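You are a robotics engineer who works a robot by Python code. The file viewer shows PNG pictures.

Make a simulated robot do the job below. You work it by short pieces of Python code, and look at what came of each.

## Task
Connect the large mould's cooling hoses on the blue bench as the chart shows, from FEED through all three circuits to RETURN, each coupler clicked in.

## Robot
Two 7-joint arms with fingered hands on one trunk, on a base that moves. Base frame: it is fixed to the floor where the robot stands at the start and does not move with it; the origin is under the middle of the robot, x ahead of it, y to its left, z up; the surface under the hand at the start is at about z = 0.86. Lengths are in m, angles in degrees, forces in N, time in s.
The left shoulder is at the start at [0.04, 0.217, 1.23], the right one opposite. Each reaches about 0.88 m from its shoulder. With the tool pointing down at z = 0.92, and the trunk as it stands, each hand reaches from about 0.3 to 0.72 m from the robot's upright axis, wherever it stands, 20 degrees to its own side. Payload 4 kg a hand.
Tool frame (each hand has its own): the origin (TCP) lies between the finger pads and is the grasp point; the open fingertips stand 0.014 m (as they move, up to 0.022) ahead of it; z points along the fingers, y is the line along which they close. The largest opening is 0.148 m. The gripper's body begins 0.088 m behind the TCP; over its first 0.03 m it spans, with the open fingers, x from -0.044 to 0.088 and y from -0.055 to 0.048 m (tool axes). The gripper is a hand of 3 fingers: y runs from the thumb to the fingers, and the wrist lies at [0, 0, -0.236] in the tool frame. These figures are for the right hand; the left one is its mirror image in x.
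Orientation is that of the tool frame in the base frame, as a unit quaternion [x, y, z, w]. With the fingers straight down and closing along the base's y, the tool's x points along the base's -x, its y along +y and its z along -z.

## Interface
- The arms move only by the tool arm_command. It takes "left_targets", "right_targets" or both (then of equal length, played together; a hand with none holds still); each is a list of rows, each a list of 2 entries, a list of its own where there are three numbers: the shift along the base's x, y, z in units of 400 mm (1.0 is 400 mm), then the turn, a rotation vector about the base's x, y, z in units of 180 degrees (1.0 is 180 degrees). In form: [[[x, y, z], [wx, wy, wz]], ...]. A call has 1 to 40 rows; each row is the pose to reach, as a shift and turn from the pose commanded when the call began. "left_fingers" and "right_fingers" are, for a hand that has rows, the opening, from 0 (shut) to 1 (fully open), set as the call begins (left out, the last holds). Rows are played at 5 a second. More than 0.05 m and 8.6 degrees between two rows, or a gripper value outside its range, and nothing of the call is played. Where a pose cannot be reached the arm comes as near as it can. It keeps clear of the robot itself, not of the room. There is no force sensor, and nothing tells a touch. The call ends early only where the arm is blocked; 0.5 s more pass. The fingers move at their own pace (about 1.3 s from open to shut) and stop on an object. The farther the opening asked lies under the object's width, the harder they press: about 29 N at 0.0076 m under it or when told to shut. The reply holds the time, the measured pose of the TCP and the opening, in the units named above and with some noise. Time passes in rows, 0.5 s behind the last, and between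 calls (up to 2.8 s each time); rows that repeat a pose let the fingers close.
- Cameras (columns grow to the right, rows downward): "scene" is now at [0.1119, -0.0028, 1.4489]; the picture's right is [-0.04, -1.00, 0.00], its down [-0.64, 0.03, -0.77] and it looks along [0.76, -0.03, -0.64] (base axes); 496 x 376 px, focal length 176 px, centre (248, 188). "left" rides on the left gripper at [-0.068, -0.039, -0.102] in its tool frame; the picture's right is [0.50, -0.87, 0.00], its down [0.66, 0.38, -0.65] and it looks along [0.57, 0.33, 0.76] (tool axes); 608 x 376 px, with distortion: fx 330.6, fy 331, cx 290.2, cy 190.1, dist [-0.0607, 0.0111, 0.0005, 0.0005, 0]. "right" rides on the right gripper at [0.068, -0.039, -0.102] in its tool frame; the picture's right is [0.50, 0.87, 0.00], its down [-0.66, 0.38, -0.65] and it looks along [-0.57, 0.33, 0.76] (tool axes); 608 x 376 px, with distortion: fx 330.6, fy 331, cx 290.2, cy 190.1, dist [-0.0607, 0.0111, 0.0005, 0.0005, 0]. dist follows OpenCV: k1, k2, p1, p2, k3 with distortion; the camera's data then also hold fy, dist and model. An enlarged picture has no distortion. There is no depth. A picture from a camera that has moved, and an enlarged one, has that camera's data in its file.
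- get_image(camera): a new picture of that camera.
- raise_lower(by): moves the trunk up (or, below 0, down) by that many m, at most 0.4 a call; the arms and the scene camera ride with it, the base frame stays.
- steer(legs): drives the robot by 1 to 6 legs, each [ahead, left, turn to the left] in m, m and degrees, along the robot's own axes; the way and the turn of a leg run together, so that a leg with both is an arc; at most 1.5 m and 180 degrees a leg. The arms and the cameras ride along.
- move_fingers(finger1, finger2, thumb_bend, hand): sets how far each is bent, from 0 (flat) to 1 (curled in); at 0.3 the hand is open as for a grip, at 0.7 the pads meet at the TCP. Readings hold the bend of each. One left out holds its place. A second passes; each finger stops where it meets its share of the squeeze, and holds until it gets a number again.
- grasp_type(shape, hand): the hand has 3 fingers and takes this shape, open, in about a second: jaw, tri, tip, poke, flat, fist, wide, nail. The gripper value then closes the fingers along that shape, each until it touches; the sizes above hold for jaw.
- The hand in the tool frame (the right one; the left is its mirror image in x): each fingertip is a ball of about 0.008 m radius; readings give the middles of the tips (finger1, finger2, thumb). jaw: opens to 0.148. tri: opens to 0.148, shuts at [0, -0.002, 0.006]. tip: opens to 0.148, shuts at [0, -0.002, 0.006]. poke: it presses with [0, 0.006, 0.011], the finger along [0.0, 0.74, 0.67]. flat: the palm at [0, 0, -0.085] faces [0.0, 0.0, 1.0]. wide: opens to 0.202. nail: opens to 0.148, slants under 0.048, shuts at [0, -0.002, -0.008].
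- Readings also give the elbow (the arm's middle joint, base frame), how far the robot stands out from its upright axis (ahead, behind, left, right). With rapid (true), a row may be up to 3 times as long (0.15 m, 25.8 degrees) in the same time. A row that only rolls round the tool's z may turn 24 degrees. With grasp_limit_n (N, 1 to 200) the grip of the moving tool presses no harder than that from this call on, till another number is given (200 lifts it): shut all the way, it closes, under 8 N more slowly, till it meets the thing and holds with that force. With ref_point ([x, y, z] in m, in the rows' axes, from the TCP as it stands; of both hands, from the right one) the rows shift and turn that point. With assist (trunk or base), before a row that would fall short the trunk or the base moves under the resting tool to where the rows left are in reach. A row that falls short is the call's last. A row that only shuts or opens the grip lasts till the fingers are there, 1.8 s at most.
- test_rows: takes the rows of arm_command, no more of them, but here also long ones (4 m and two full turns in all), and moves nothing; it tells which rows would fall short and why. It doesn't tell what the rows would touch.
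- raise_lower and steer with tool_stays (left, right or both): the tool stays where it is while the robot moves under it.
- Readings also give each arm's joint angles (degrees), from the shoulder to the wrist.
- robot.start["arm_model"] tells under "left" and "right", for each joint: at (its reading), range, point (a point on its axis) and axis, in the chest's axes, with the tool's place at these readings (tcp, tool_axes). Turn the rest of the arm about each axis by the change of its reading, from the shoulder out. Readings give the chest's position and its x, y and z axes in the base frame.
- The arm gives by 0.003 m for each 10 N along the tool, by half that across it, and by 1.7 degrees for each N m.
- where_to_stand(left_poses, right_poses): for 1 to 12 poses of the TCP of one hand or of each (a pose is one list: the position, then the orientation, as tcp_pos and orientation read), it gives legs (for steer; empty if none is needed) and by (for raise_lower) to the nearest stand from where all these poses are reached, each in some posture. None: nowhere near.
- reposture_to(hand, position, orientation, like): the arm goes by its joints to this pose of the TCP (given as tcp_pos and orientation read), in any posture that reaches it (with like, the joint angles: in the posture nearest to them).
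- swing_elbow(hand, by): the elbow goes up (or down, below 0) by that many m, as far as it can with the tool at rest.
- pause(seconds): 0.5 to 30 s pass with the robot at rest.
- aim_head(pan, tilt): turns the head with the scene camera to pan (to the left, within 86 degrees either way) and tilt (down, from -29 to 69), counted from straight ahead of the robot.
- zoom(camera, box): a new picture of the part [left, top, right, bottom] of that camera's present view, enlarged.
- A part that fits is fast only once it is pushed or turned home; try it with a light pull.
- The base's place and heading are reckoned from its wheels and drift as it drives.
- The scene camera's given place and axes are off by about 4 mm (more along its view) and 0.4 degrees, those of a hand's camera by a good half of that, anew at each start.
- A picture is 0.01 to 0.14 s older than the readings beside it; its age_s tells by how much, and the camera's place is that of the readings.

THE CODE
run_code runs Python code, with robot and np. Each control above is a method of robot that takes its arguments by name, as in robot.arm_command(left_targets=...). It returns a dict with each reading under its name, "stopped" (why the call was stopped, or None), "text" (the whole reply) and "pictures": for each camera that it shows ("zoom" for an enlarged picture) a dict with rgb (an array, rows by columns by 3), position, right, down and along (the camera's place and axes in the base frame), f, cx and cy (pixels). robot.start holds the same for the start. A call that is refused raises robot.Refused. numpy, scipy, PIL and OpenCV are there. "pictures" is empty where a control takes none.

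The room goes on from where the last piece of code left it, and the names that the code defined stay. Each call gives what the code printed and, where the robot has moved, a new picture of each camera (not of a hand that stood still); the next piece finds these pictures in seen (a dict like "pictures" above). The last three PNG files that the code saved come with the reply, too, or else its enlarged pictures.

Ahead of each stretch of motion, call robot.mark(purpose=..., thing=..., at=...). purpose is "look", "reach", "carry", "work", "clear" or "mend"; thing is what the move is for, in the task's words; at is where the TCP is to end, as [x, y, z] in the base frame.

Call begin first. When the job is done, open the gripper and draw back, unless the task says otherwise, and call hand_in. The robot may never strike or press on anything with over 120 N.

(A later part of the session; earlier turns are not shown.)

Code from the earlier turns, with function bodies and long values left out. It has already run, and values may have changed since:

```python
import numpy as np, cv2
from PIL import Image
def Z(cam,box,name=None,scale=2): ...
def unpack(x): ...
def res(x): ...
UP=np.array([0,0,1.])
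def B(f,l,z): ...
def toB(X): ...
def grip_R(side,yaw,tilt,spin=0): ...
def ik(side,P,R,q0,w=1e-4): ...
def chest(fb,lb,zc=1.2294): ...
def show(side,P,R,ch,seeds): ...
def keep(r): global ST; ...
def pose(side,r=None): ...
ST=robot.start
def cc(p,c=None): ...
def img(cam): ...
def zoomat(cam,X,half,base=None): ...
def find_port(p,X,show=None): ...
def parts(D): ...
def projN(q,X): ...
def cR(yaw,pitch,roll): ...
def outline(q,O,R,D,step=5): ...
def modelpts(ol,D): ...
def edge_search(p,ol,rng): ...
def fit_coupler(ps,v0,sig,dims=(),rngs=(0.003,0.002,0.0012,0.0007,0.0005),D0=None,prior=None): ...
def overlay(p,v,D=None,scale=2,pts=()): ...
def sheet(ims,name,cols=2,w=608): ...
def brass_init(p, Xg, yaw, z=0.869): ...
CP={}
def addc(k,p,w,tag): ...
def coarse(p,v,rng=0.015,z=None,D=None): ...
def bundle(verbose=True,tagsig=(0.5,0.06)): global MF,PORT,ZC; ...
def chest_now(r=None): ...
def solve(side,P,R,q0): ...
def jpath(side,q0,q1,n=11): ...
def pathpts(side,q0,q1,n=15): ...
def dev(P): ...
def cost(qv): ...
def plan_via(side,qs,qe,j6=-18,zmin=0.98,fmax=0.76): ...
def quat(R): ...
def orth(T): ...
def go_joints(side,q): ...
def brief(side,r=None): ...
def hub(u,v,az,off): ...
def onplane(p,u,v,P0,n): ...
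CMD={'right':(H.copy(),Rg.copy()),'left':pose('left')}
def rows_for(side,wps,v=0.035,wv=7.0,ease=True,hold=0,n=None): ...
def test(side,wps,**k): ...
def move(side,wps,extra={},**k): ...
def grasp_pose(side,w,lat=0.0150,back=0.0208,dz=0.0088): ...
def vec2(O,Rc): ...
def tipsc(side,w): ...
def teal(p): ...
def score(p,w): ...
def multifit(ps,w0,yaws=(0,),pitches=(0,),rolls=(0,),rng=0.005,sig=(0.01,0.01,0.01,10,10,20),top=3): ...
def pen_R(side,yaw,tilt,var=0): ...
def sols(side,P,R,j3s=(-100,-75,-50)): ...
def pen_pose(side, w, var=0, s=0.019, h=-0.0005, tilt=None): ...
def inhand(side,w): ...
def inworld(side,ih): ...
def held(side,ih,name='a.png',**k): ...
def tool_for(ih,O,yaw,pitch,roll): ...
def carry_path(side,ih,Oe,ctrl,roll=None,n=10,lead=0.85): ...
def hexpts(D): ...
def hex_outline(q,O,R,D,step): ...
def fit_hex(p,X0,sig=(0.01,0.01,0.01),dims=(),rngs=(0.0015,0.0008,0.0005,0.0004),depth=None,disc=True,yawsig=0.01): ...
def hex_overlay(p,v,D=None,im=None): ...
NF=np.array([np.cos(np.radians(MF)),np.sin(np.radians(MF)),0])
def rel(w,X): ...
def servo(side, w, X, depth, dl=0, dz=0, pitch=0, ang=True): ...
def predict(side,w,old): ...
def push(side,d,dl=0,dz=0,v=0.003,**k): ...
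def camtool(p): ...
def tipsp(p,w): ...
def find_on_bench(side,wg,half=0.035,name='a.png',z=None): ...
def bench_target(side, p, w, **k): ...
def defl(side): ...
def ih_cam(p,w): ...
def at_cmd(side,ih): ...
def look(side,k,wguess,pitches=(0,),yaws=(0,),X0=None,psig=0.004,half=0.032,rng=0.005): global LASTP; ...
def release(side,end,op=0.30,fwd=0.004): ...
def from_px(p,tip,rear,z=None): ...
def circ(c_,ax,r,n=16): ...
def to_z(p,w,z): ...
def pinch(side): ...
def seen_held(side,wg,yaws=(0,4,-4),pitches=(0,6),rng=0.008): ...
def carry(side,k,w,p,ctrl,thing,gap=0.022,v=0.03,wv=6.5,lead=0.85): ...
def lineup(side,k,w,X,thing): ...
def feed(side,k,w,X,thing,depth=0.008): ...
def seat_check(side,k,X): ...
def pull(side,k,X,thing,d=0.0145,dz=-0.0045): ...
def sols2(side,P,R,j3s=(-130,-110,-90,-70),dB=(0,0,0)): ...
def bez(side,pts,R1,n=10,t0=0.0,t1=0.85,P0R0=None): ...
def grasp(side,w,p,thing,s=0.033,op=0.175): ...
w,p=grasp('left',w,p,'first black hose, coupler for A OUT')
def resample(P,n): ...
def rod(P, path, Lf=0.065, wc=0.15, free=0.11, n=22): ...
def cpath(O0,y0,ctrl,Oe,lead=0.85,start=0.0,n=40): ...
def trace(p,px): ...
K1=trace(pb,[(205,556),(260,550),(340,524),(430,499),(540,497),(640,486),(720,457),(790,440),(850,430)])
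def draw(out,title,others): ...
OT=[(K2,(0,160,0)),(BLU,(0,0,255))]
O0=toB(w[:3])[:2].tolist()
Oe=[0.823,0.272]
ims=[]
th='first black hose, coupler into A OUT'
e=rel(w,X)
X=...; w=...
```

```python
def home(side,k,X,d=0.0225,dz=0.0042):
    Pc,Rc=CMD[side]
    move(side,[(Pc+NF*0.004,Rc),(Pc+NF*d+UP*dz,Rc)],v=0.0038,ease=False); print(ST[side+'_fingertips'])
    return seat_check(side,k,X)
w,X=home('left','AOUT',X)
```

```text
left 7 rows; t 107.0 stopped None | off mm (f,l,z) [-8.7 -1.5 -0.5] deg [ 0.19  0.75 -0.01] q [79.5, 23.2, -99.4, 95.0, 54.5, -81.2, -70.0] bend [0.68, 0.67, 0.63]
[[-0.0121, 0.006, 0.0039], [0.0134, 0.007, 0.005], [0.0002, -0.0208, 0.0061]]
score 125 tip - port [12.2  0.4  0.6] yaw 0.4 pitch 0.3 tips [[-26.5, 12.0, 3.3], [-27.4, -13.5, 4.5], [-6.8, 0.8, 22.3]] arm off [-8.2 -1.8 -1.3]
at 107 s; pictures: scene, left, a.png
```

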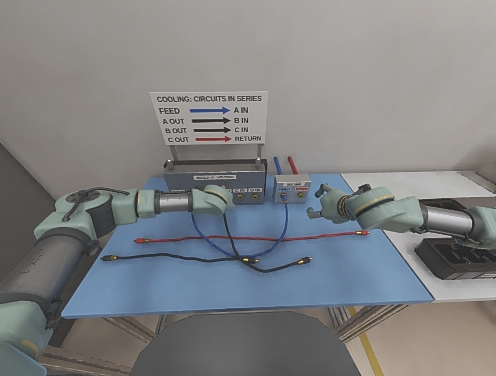

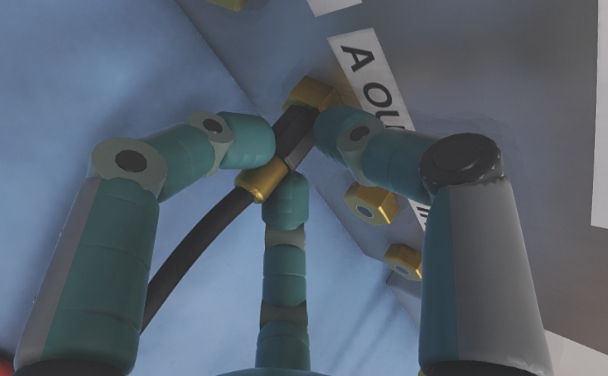

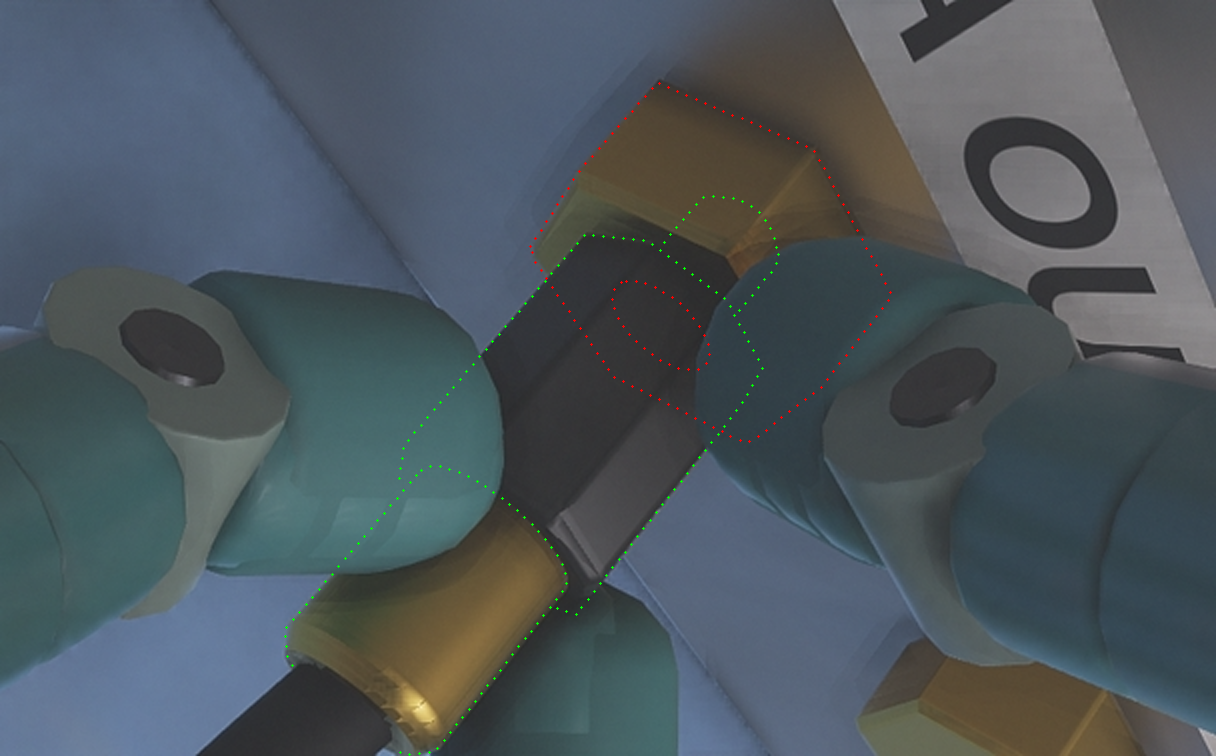

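```python
w,X=pull('left','AOUT',X,'first black hose, coupler in A OUT',d=0.015,dz=-0.004)
pb=Z('scene',[150,190,390,310],'b.png'); pb['cam']='scene'
```

```text
left 3 rows; t 108.0 stopped None | off mm (f,l,z) [ 1.9 -0.3 -1. ] deg [0.04 0.11 0.15] q [78.9, 23.9, -99.5, 97.3, 53.3, -83.1, -67.7] bend [0.7, 0.68, 0.63]
score 122 tip - port [11.4  0.8  1.6] yaw 0.2 pitch 0.2 tips [[-28.5, 11.7, 4.2], [-27.8, -13.8, 4.0], [-10.7, 1.1, 19.0]] arm off [ 3.4 -0.9 -0.3]
at 108 s; pictures: scene, left, a.png, b.png
```

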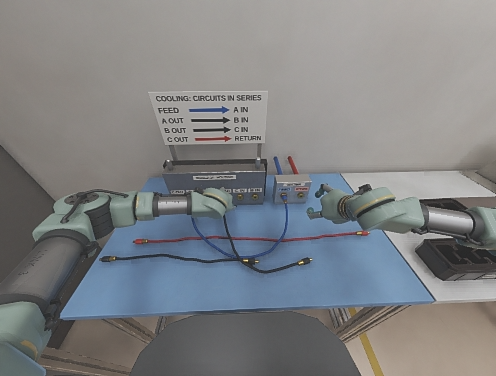

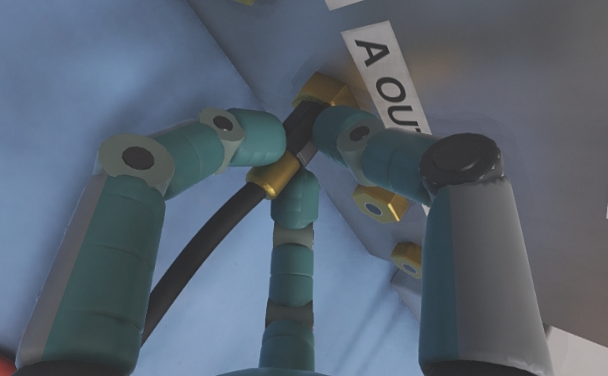

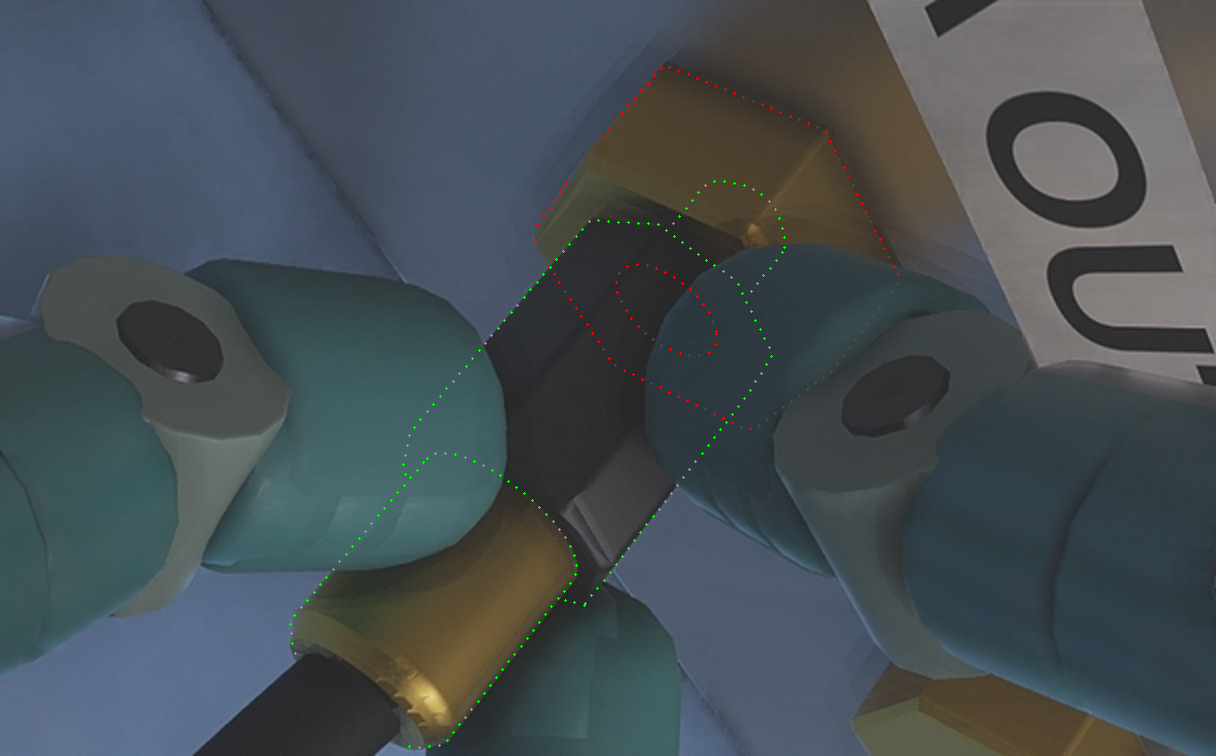

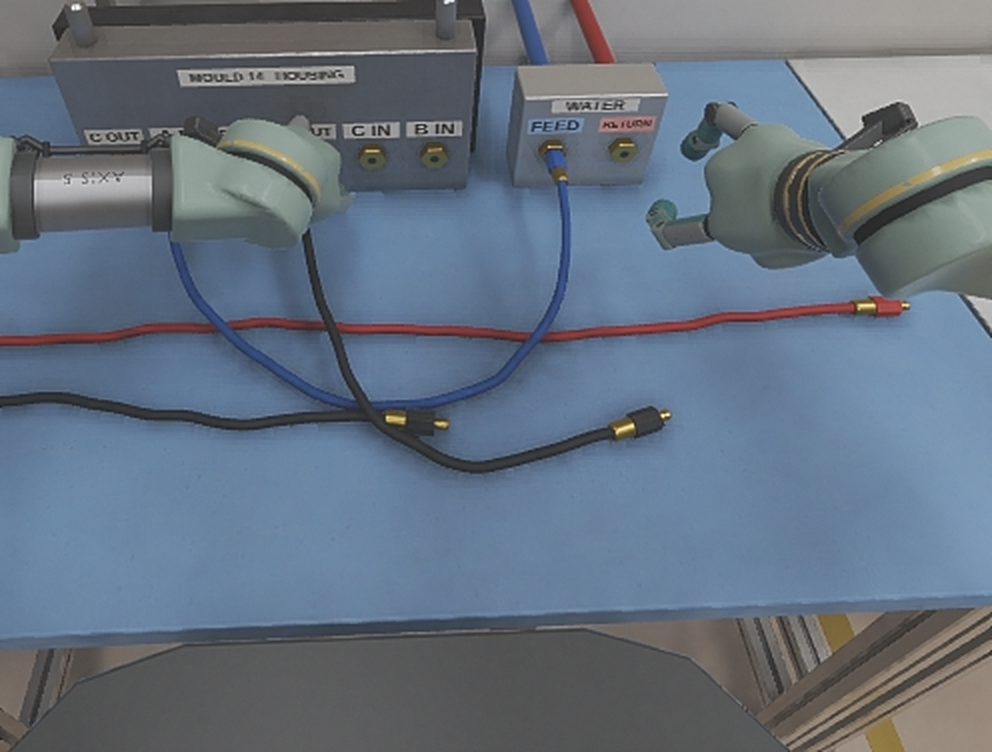

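```python
w,p=find_on_bench('scene',from_px(pb,(670,413),(612,432))); CP['k1R']=w; print(toB(w[:3]),w[3]-MF)
w=w.copy(); w[4:6]=0
G2,R2p=pen_pose('right',w,s=0.033,h=-0.0008); print(sols2('right',G2,R2p))
wr=bez('right',[G2+UP*0.14,G2+UP*0.03],R2p,n=10,t0=0,t1=0.85)
t=test('right',wr+[(G2,R2p)],v=0.04,wv=7.5)
```

```text
fit 277 [  0.5339  -0.1599   0.867  -88.2808   0.2809   3.0102] 223 0.29 0.98
[ 0.5566 -0.0289  0.867 ] -74.54747923057657
[[91, 8, -130, 112, 119, -123, 45], [77, 17, -111, 112, 139, -164, 70]]
13 rows: every row is in reach
right fingertips at the last pose, as now bent (base frame): [[0.507, -0.126, 0.864], [0.56, -0.124, 0.864], [0.534, -0.156, 0.897]]
at 108 s; pictures: scene, a.png
```

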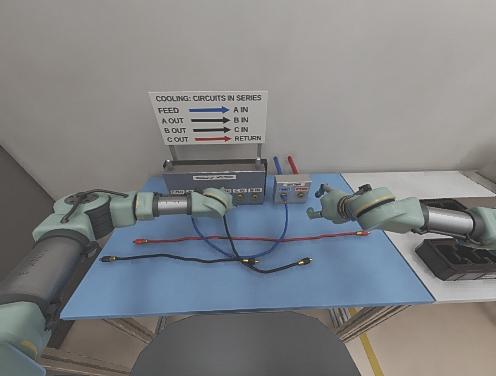

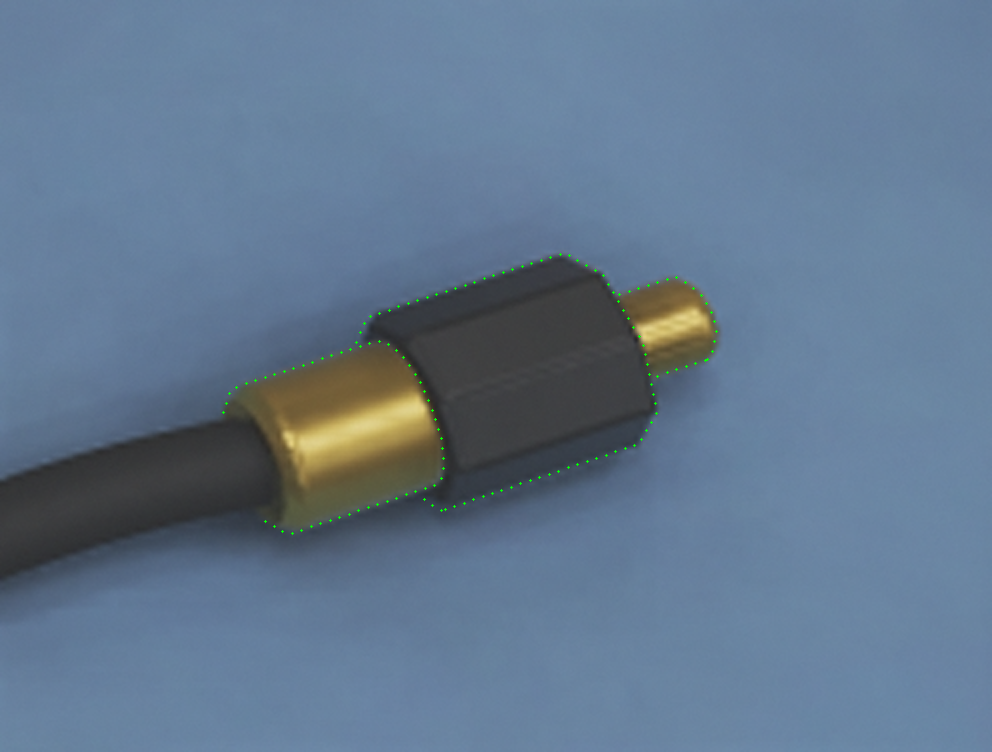

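```python
def release_rows(side,end,fwd=0.0025):
    Pc,Rc=CMD[side]; P1=Pc+NF*fwd
    wps=[(P1-NF*0.012+UP*0.025,Rc,0.018)]+end
    old=CMD[side]; CMD[side]=(P1,Rc); rr=rows_for(side,wps,v=0.04,wv=7.5); CMD[side]=old
    return [[((P1-Pc)/0.4).tolist(),[0,0,0]]]*3+[[(np.array(a_)+(P1-Pc)/0.4).tolist(),b_] for a_,b_ in rr]
def away(side,G_,R_,hz,fwd=0.0025,up=0.06,back=0.04,over=0.08,t0=0.08):
    Pc,Rc=CMD[side]; st=(Pc+NF*fwd-NF*0.012+UP*0.025,Rc)
    return bez(side,[st[0]-NF*back+UP*up,G_+UP*(hz+over),G_+UP*hz],R_,n=14,t0=t0,t1=0.85,P0R0=st)
def both(sa,rows_a,end_a,op_a,sb,wps_b,op_b):
    n=len(rows_a); nb=len(rows_for(sb,wps_b,v=0.04,wv=7.5)); rb=rows_for(sb,wps_b,v=0.04,wv=7.5,n=max(nb,n-5))
    rb=[[[0,0,0],[0,0,0]]]*max(0,n-len(rb))+rb; ra=rows_a+[rows_a[-1]]*(len(rb)-n)
    t=robot.test_rows(**{sa+'_targets':ra,sb+'_targets':rb}); print(len(ra),t['text'][:300])
    if 'every row is in reach' not in t['text']: return None
    r=keep(robot.arm_command(**{sa+'_targets':ra,sb+'_targets':rb,sa+'_fingers':op_a,sb+'_fingers':op_b}))
    CMD[sa]=(np.array(end_a[0]),end_a[1]); CMD[sb]=(np.array(wps_b[-1][0]),wps_b[-1][1])
    for s_ in (sa,sb): print(s_,r['stopped'],r['time_s'],(toB(pose(s_)[0]-CMD[s_][0])*1e3).round(1),r[s_+'_joint angles'],r[s_+'_bend'])
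    return r
w2=CP['k2L'].copy(); w2[:3]-=NF*0.002; w2[4:6]=0
G3,R3=pen_pose('left',w2,s=0.033,h=-0.0008)
wl=away('left',G3,R3,0.04,over=0.10)
robot.mark(purpose='reach',thing='first black hose, coupler for B IN (right hand; the left lets go at A OUT)',at=G2.tolist())
r=both('left',release_rows('left',wl),wl[-1],0.28,'right',wr,0.25)
if r is not None:
    w,p=find_on_bench('right',w); print(tipsp(p,w),toB(w[:3]-CP['k1R'][:3])*1e3,toB(camtool(p)[0]-CMD['right'][0])*1e3)
```

```text
20 every row is in reach
left fingertips at the last pose, as now bent (base frame): [[0.712, 0.495, 0.915], [0.736, 0.49, 0.913], [0.726, 0.51, 0.93]]
right fingertips at the last pose, as now bent (base frame): [[0.507, -0.126, 0.894], [0.56, -0.124, 0.894], [0.534, -0.156, 0.927]]
left None 113.4 [ 0.7 -0.   0.4] [93.6, 49.0, -123.0, 108.0, 107.2, -127.4, 20.7] [0.59, 0.59, 0.59]
right None 113.4 [ 0.9 -0.4 -0.6] [92.3, 11.7, -124.4, 116.0, 125.7, -132.4, 50.3] [0.6, 0.6, 0.6]
fit 207 [  0.533   -0.1592   0.8673 -88.2303   0.3506   1.0715] 160 0.04 0.97
[[-34.5, -20.9, 28.6], [-34.1, 24.1, 27.9], [-7.7, 2.1, 55.6]] [-1.0332  0.4566  0.3452] [-0.0092  1.8081 -0.1826]
at 113 s; pictures: scene, right, left, a.png
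```

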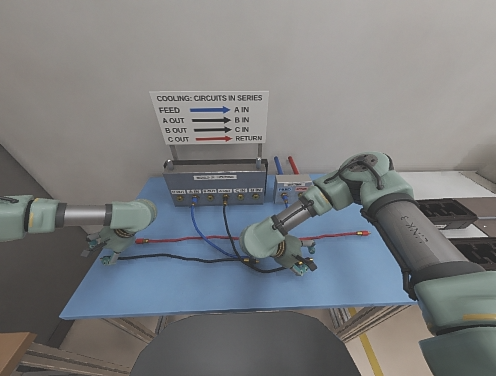

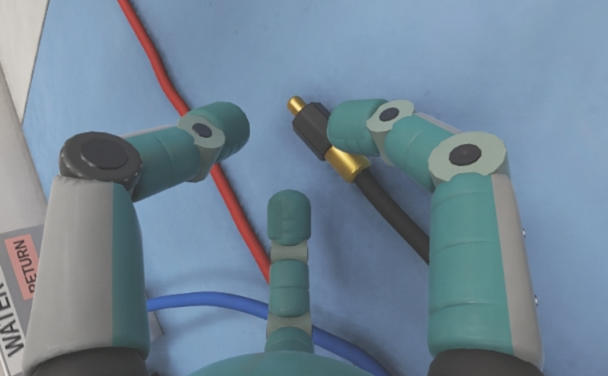

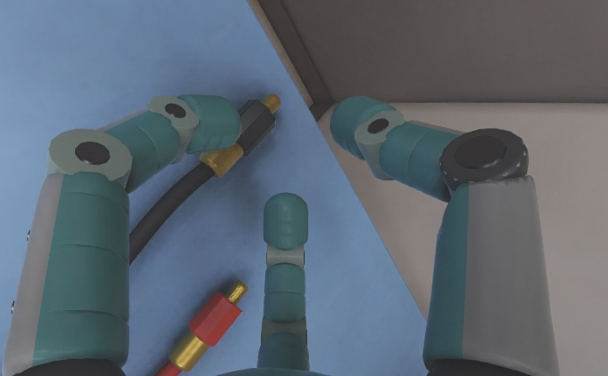

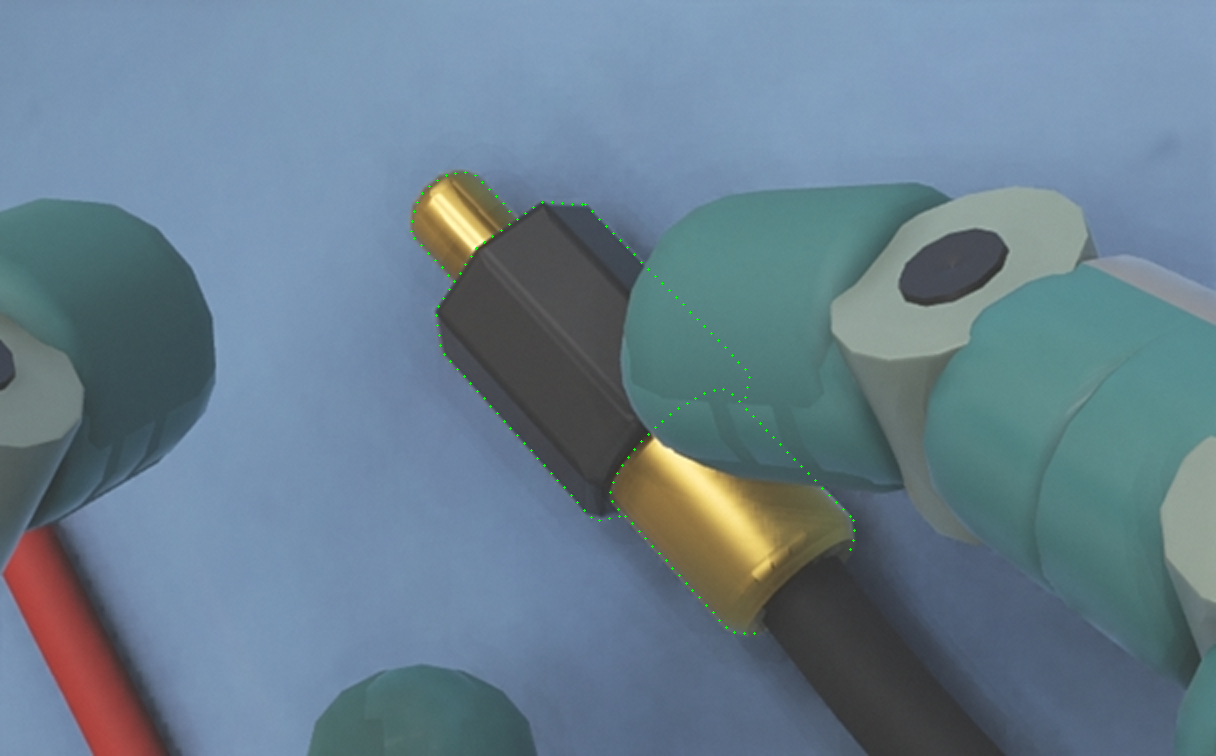

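```python
w,p=grasp('right',w,p,'first black hose, coupler for B IN')
```

```text
right 5 rows; t 114.8 stopped None | off mm (f,l,z) [ 1.3 -0.7  1.8] deg [-0.05  0.25 -0.01] q [88.3, 11.5, -125.4, 113.4, 121.7, -131.7, 49.8] bend [0.64, 0.64, 0.63]
fit 182 [  0.5338  -0.1596   0.8678 -88.9164   0.5819   0.0937] 146 0.46 0.97
[[-32.1, -17.2, 1.2], [-31.6, 17.5, 0.7], [-9.6, 0.7, 23.3]]
pinch 115.8 [0.0025 0.0017] 0.026000000000000002 [0.68, 0.67, 0.63]
pinch 116.7 [0.005  0.0031] 0.0238 [0.7, 0.68, 0.63]
100.1 [  0.534   -0.1621   0.8725 -92.8025  -2.522   -4.8234] 94 0.44 0.89 sd [0.0004 0.0005 0.0007 0.4203 0.6693 2.0007]
tips [[-28.0, -12.7, 0.9], [-30.6, 11.2, -0.7], [-10.3, -2.0, 16.0]]
at 117 s; pictures: scene, right, a.png
```

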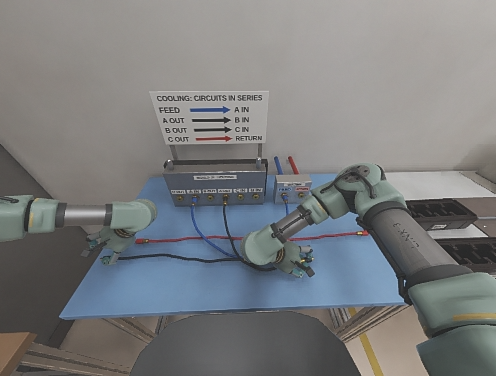

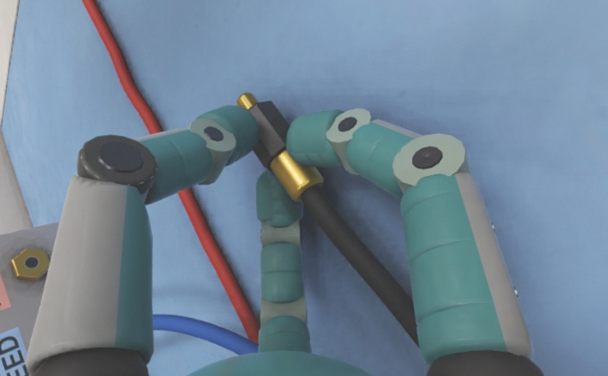

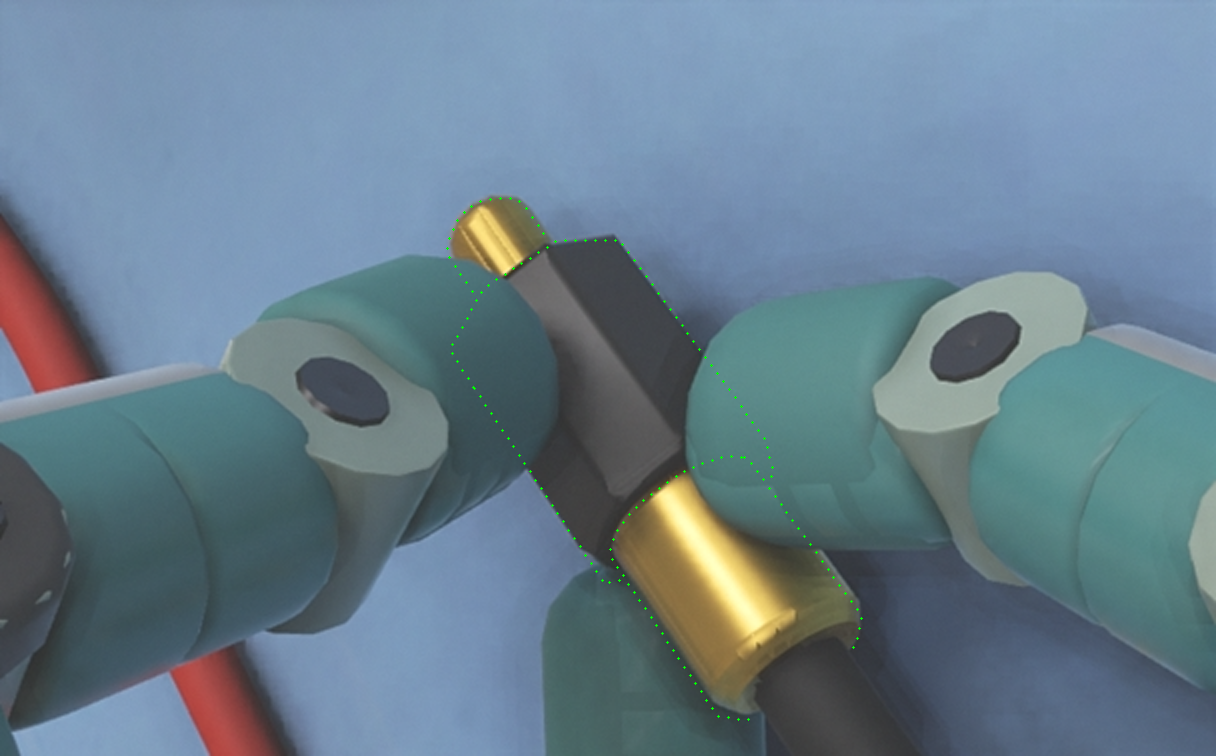

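```python
w=multifit([p],w,yaws=(0,3),pitches=(0,3),rolls=(0,-8,-16,8),sig=(0.01,0.01,0.01,10,10,20),rng=0.003,top=4); print(tipsp(p,w),ST['right_fingertips'])
Image.fromarray(overlay(p,w)).save('a.png')
```

```text
119.1 [  0.5341  -0.1625   0.8718 -92.5179  -2.5027 -15.1959] 97 0.37 0.95 sd [0.0003 0.0004 0.0005 0.3811 0.549  1.5493]
118.9 [  0.5341  -0.1626   0.8718 -92.4814  -2.5045 -15.1861] 97 0.37 0.95 sd [0.0003 0.0004 0.0005 0.3833 0.5561 1.6038]
118.8 [  0.5341  -0.1626   0.8718 -92.4781  -2.5127 -15.219 ] 97 0.26 0.96 sd [0.0003 0.0004 0.0005 0.3807 0.5529 1.6042]
118.0 [  0.5339  -0.1623   0.8722 -92.4485  -2.6295 -11.8401] 97 0.31 0.98 sd [0.0003 0.0004 0.0005 0.3858 0.4909 1.6296]
[[-28.5, -12.8, -0.7], [-31.0, 11.0, 2.0], [-10.8, -5.1, 16.1]] [[0.0111, 0.0006, 0.0031], [-0.0127, 0.0037, 0.0048], [0.0007, -0.0224, 0.0075]]
at 117 s; pictures: a.png
```

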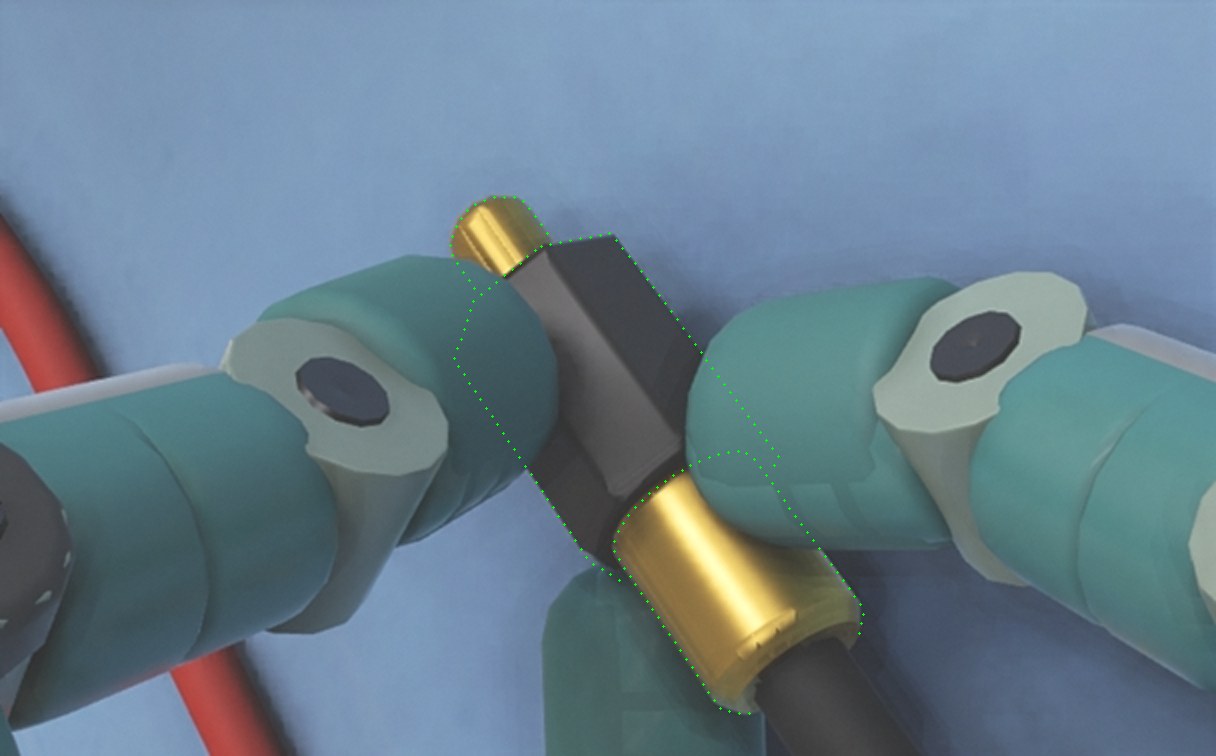

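```python
_mf=multifit
def multifit(ps,w0,yaws=(0,),pitches=(0,),rolls=(0,-9,9),**k): return _mf(ps,w0,yaws=yaws,pitches=pitches,rolls=rolls,**k)
w,X=carry('right','BIN',w,p,[B(0.57,0.0,0.985),B(0.68,0.14,0.945)],'first black hose, coupler into B IN',v=0.028,wv=6)
```

```text
16 rows: every row is in reach
right fingertips at the last pose, as now bent (base frame): [[0.768, -0.057, 0.921], [0.773, -0.033, 0.917], [0.789, -0.048, 0.935]]
right 16 rows; t 120.5 stopped None | off mm (f,l,z) [1.3 0.3 1.6] deg [-0.2   0.03  0.07] q [78.9, 23.3, -102.7, 104.0, 50.3, -86.6, -61.6] bend [0.7, 0.68, 0.63]
t 120.5 stopped None tcp [0.7707, -0.045, 0.9245] B [0.7594 0.1388 0.9245] q [78.9, 23.3, -102.7, 104.0, 50.3, -86.6, -61.6] w 0.0119 bend [0.7, 0.68, 0.63] tips [[0.0122, 0.0021, 0.0021], [-0.0127, 0.0037, 0.0048], [0.0007, -0.0224, 0.0075]] chest [0.1887, 0.1586, 1.228]
126.7 [  0.8023  -0.0496   0.9187 -12.4484   0.1956 -10.9726] 94 0.11 1.0 sd [0.0004 0.0002 0.0004 0.3308 0.441  1.6983]
port seen - known (f,l,z) mm [0.3 1.1 2.1] 205 0.15 1.0 | cam tool - cmd [1.9 1.2 1.1]
tip - port (in,left,up) mm [-20.4   0.8  -1.1] yaw 1.3 pitch 0.2 roll -11.0 tips [[-30.4, -13.8, -0.2], [-30.8, 11.3, 1.5], [-10.7, -4.1, 16.6]]
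at 120 s; pictures: scene, right, a.png
```

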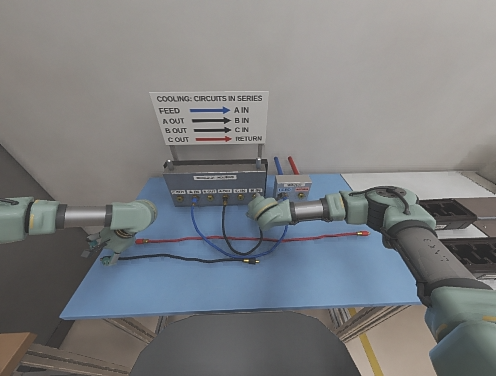

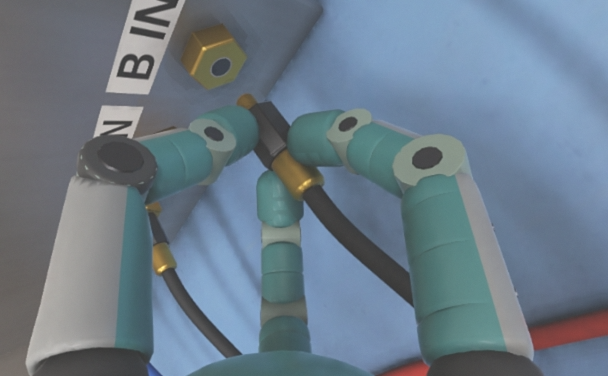

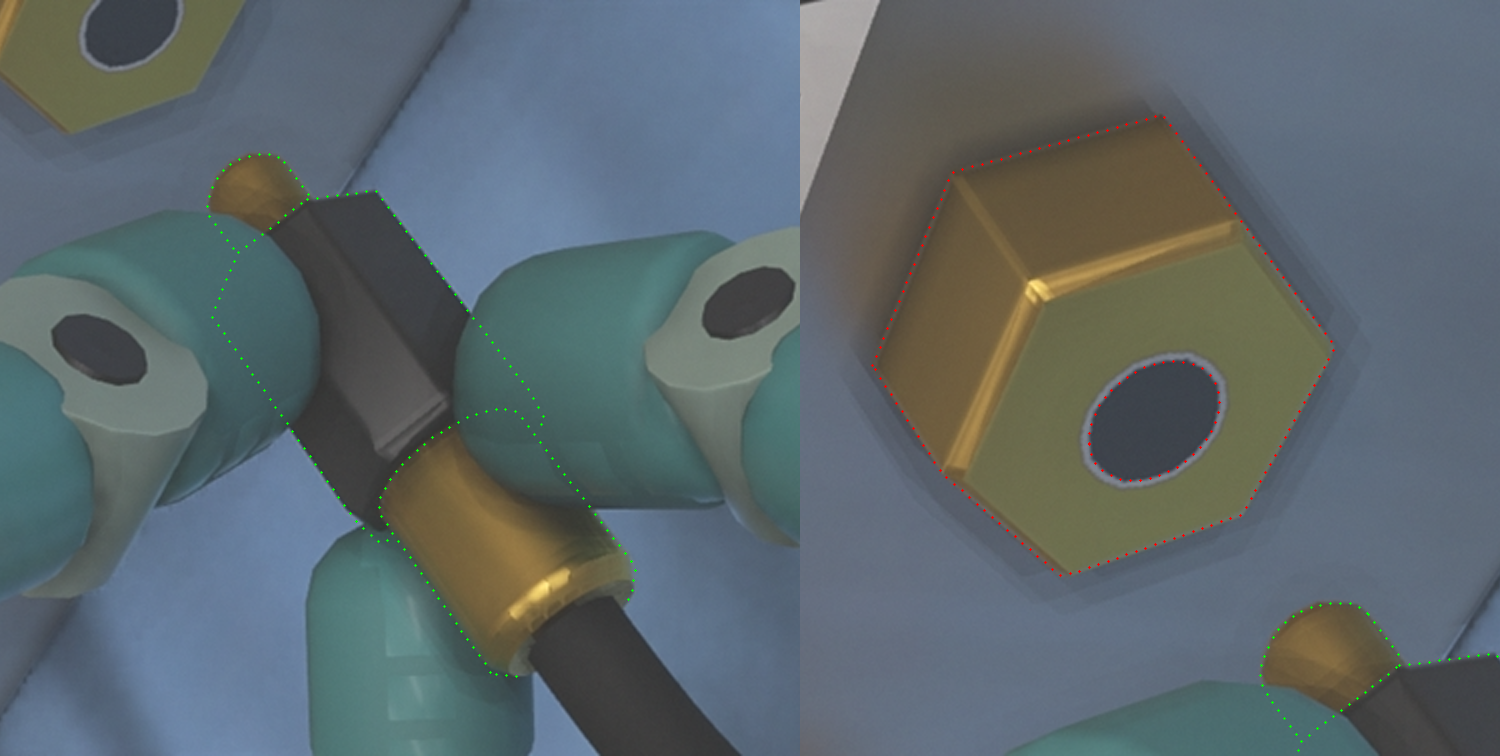

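```python
th='first black hose, coupler into B IN'
w,X=lineup('right','BIN',w,X,th)
e=rel(w,X)
if np.hypot(e[1],e[2])<1.6 and abs(w[4])<3 and abs(w[3]-MF)<3:
    w,X=feed('right','BIN',w,X,th,depth=0.006)
```

```text
right 4 rows; t 121.7 stopped None | off mm (f,l,z) [ 0.5 -0.9  0. ] deg [-0.18 -0.05  0.04] q [79.3, 22.1, -102.2, 99.9, 51.2, -85.0, -63.1] bend [0.7, 0.68, 0.63]
120.2 [  0.8199  -0.0537   0.918  -14.4264   1.0346 -18.5521] 92 0.09 1.0 sd [0.0006 0.0003 0.0006 0.3681 0.5858 2.0166]
port seen - known (f,l,z) mm [0.5 1.6 1. ] 143 0.17 1.0 | cam tool - cmd [1.5 1.2 0.5]
tip - port (in,left,up) mm [-2.5  0.2 -0.5] yaw -0.7 pitch 1.0 roll -18.6 tips [[-31.3, -15.3, -0.6], [-32.0, 9.3, 4.4], [-11.5, -7.7, 17.0]]
right 3 rows; t 122.8 stopped None | off mm (f,l,z) [-1.8 -0.1 -0.3] deg [-0.09  0.01 -0.01] q [80.0, 21.9, -102.1, 97.9, 52.5, -82.2, -66.1] bend [0.7, 0.68, 0.63]
108.1 [  0.8248  -0.0556   0.918  -10.2419  -5.5976 -15.7566] 91 0.26 0.95 sd [0.0005 0.0003 0.0005 0.3571 0.5347 1.5737]
port seen - known (f,l,z) mm [0.3 1.  0.9] 91 0.12 1.0 | cam tool - cmd [-0.3  1.   0. ]
tip - port (in,left,up) mm [ 2.8  0.9 -1.9] yaw 3.5 pitch -5.6 roll -15.8 tips [[-31.0, -12.7, -1.9], [-29.9, 12.1, 1.9], [-11.9, -5.9, 16.8]]
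at 123 s; pictures: scene, right, a.png
```

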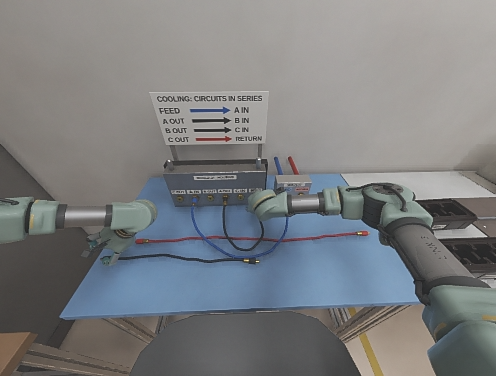

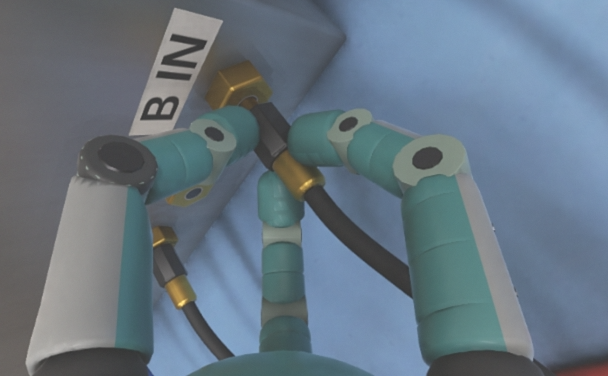

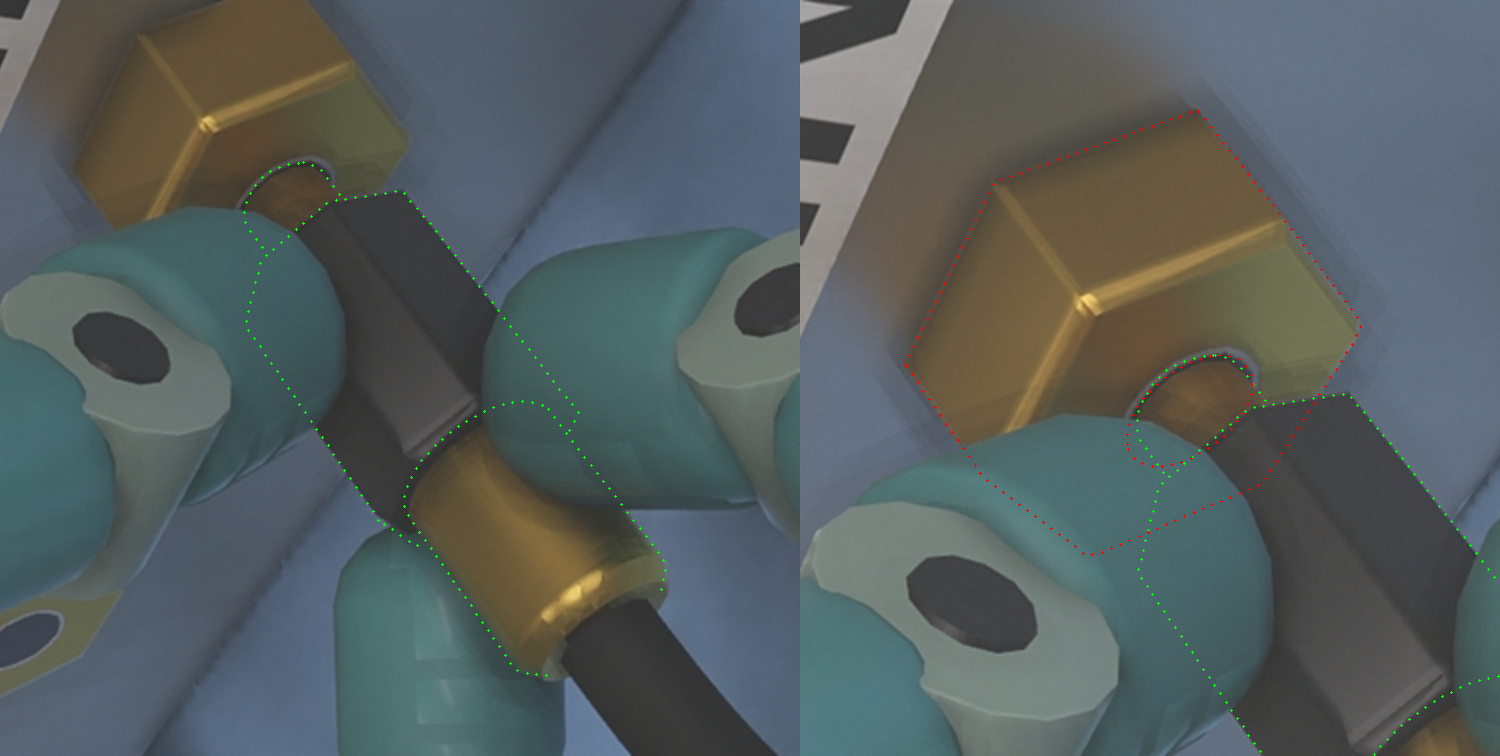

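```python
import inspect
names=['home','pull','push','seat_check','release','release_rows','away','both','grasp','pinch','carry','lineup','feed','look','rel','move','test','bez','pen_pose','find_on_bench','from_px','Z','zoomat','overlay','rod','cpath','trace','draw','brief','multifit']
Image.fromarray(img('right')['rgb']).save('r.png')
pb=Z('scene',[100,90,400,290],'b.png'); pb['cam']='scene'
print(CMD, rel(w,X))
```

```text
{'right': (array([ 0.7945, -0.0517,  0.9255]), array([[-0.175 , -0.6691,  0.7223],
       [-0.9846,  0.1175, -0.1296],
       [ 0.0018, -0.7338, -0.6793]])), 'left': (array([0.7223, 0.4916, 0.919 ]), array([[ 0.9768, -0.1488,  0.1541],
       [-0.2142, -0.6785,  0.7026],
       [ 0.    , -0.7193, -0.6947]]))} [ 2.7928  0.8916 -1.8681]
at 123 s; pictures: r.png, b.png
```

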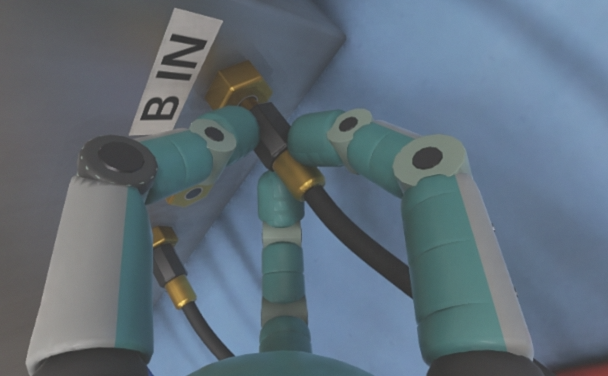

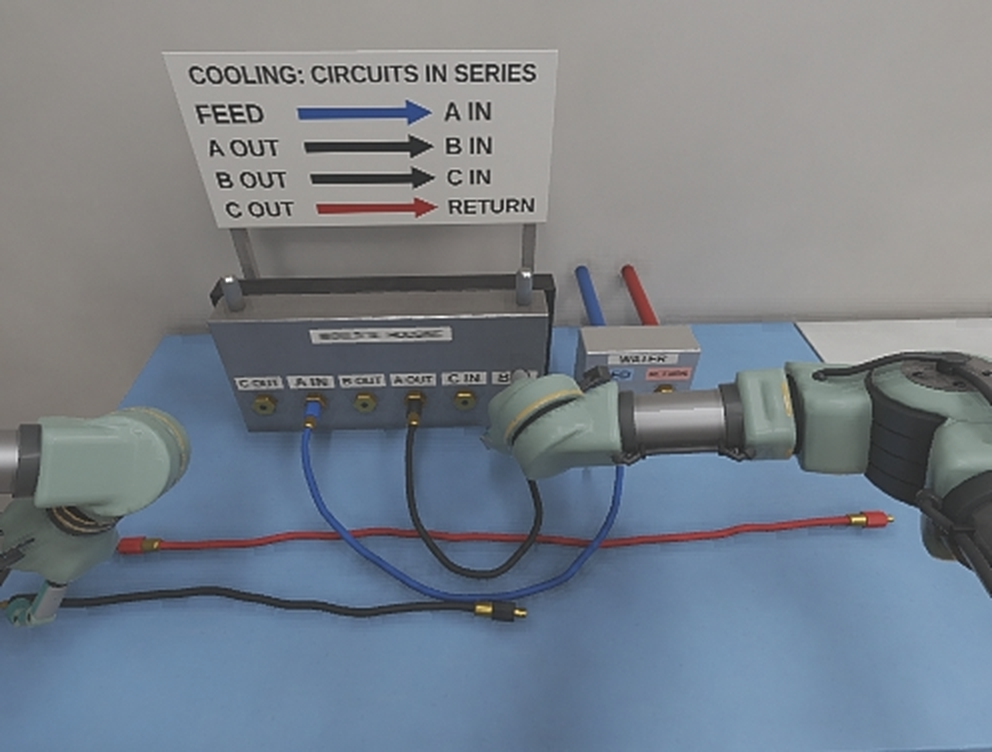

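```python
robot.mark(purpose='work',thing='first black hose, coupler into B IN',at=(CMD['right'][0]+NF*0.0225+UP*0.0042).tolist())
w,X=home('right','BIN',X)
```

```text
right 7 rows; t 124.6 stopped None | off mm (f,l,z) [-9.9 -0.2 -1.3] deg [ 0.08  0.76 -0.06] q [80.6, 20.8, -101.8, 93.4, 53.7, -78.4, -70.2] bend [0.69, 0.66, 0.63]
[[0.0107, 0.0058, 0.0014], [-0.0125, 0.0082, 0.0046], [-0.0001, -0.0227, 0.006]]
score 97 tip - port [12.3 -0.9  1.6] yaw -0.3 pitch 0.1 tips [[-28.7, -12.5, 0.8], [-29.6, 11.0, 1.1], [-6.4, -3.5, 20.2]] arm off [-9.1  2.6 -1.8]
at 125 s; pictures: scene, right, a.png
```

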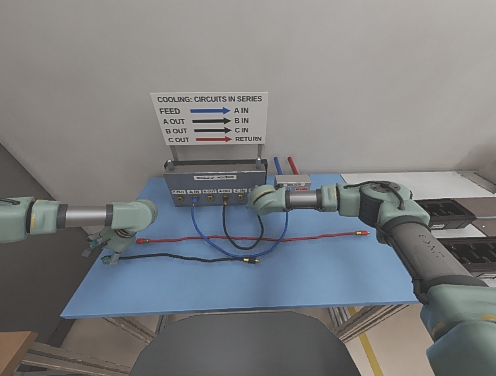

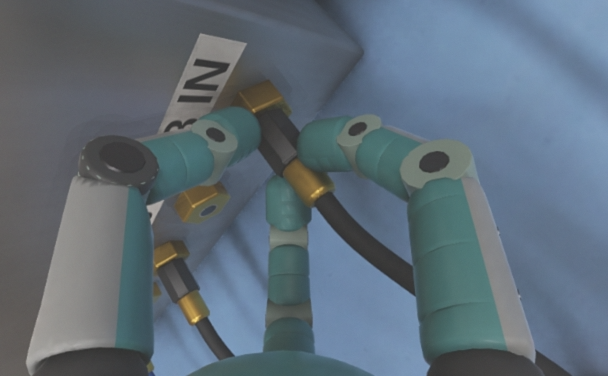

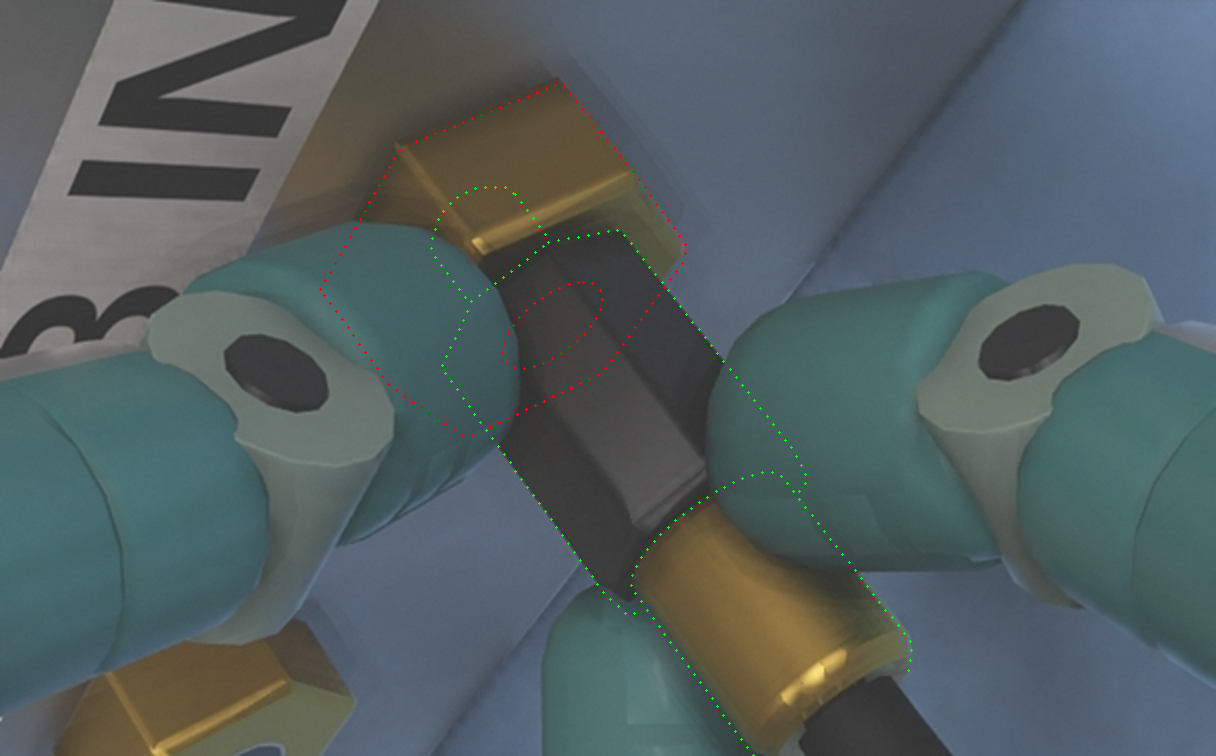

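```python
w,X=pull('right','BIN',X,'first black hose, coupler in B IN',d=0.015,dz=-0.004)
pb=Z('scene',[90,180,320,300],'b.png'); pb['cam']='scene'
```

```text
right 3 rows; t 126.6 stopped None | off mm (f,l,z) [ 1.5 -0.9 -0.1] deg [-0.24  0.02 -0.08] q [80.1, 21.6, -101.8, 96.1, 52.3, -80.8, -67.6] bend [0.7, 0.67, 0.63]
score 87 tip - port [12.4  2.6 -2.7] yaw 3.2 pitch -3.4 tips [[-32.5, -13.9, 6.8], [-31.3, 10.4, 1.2], [-12.2, -1.5, 20.8]] arm off [1.6 0.3 0.5]
at 127 s; pictures: scene, right, a.png, b.png
```

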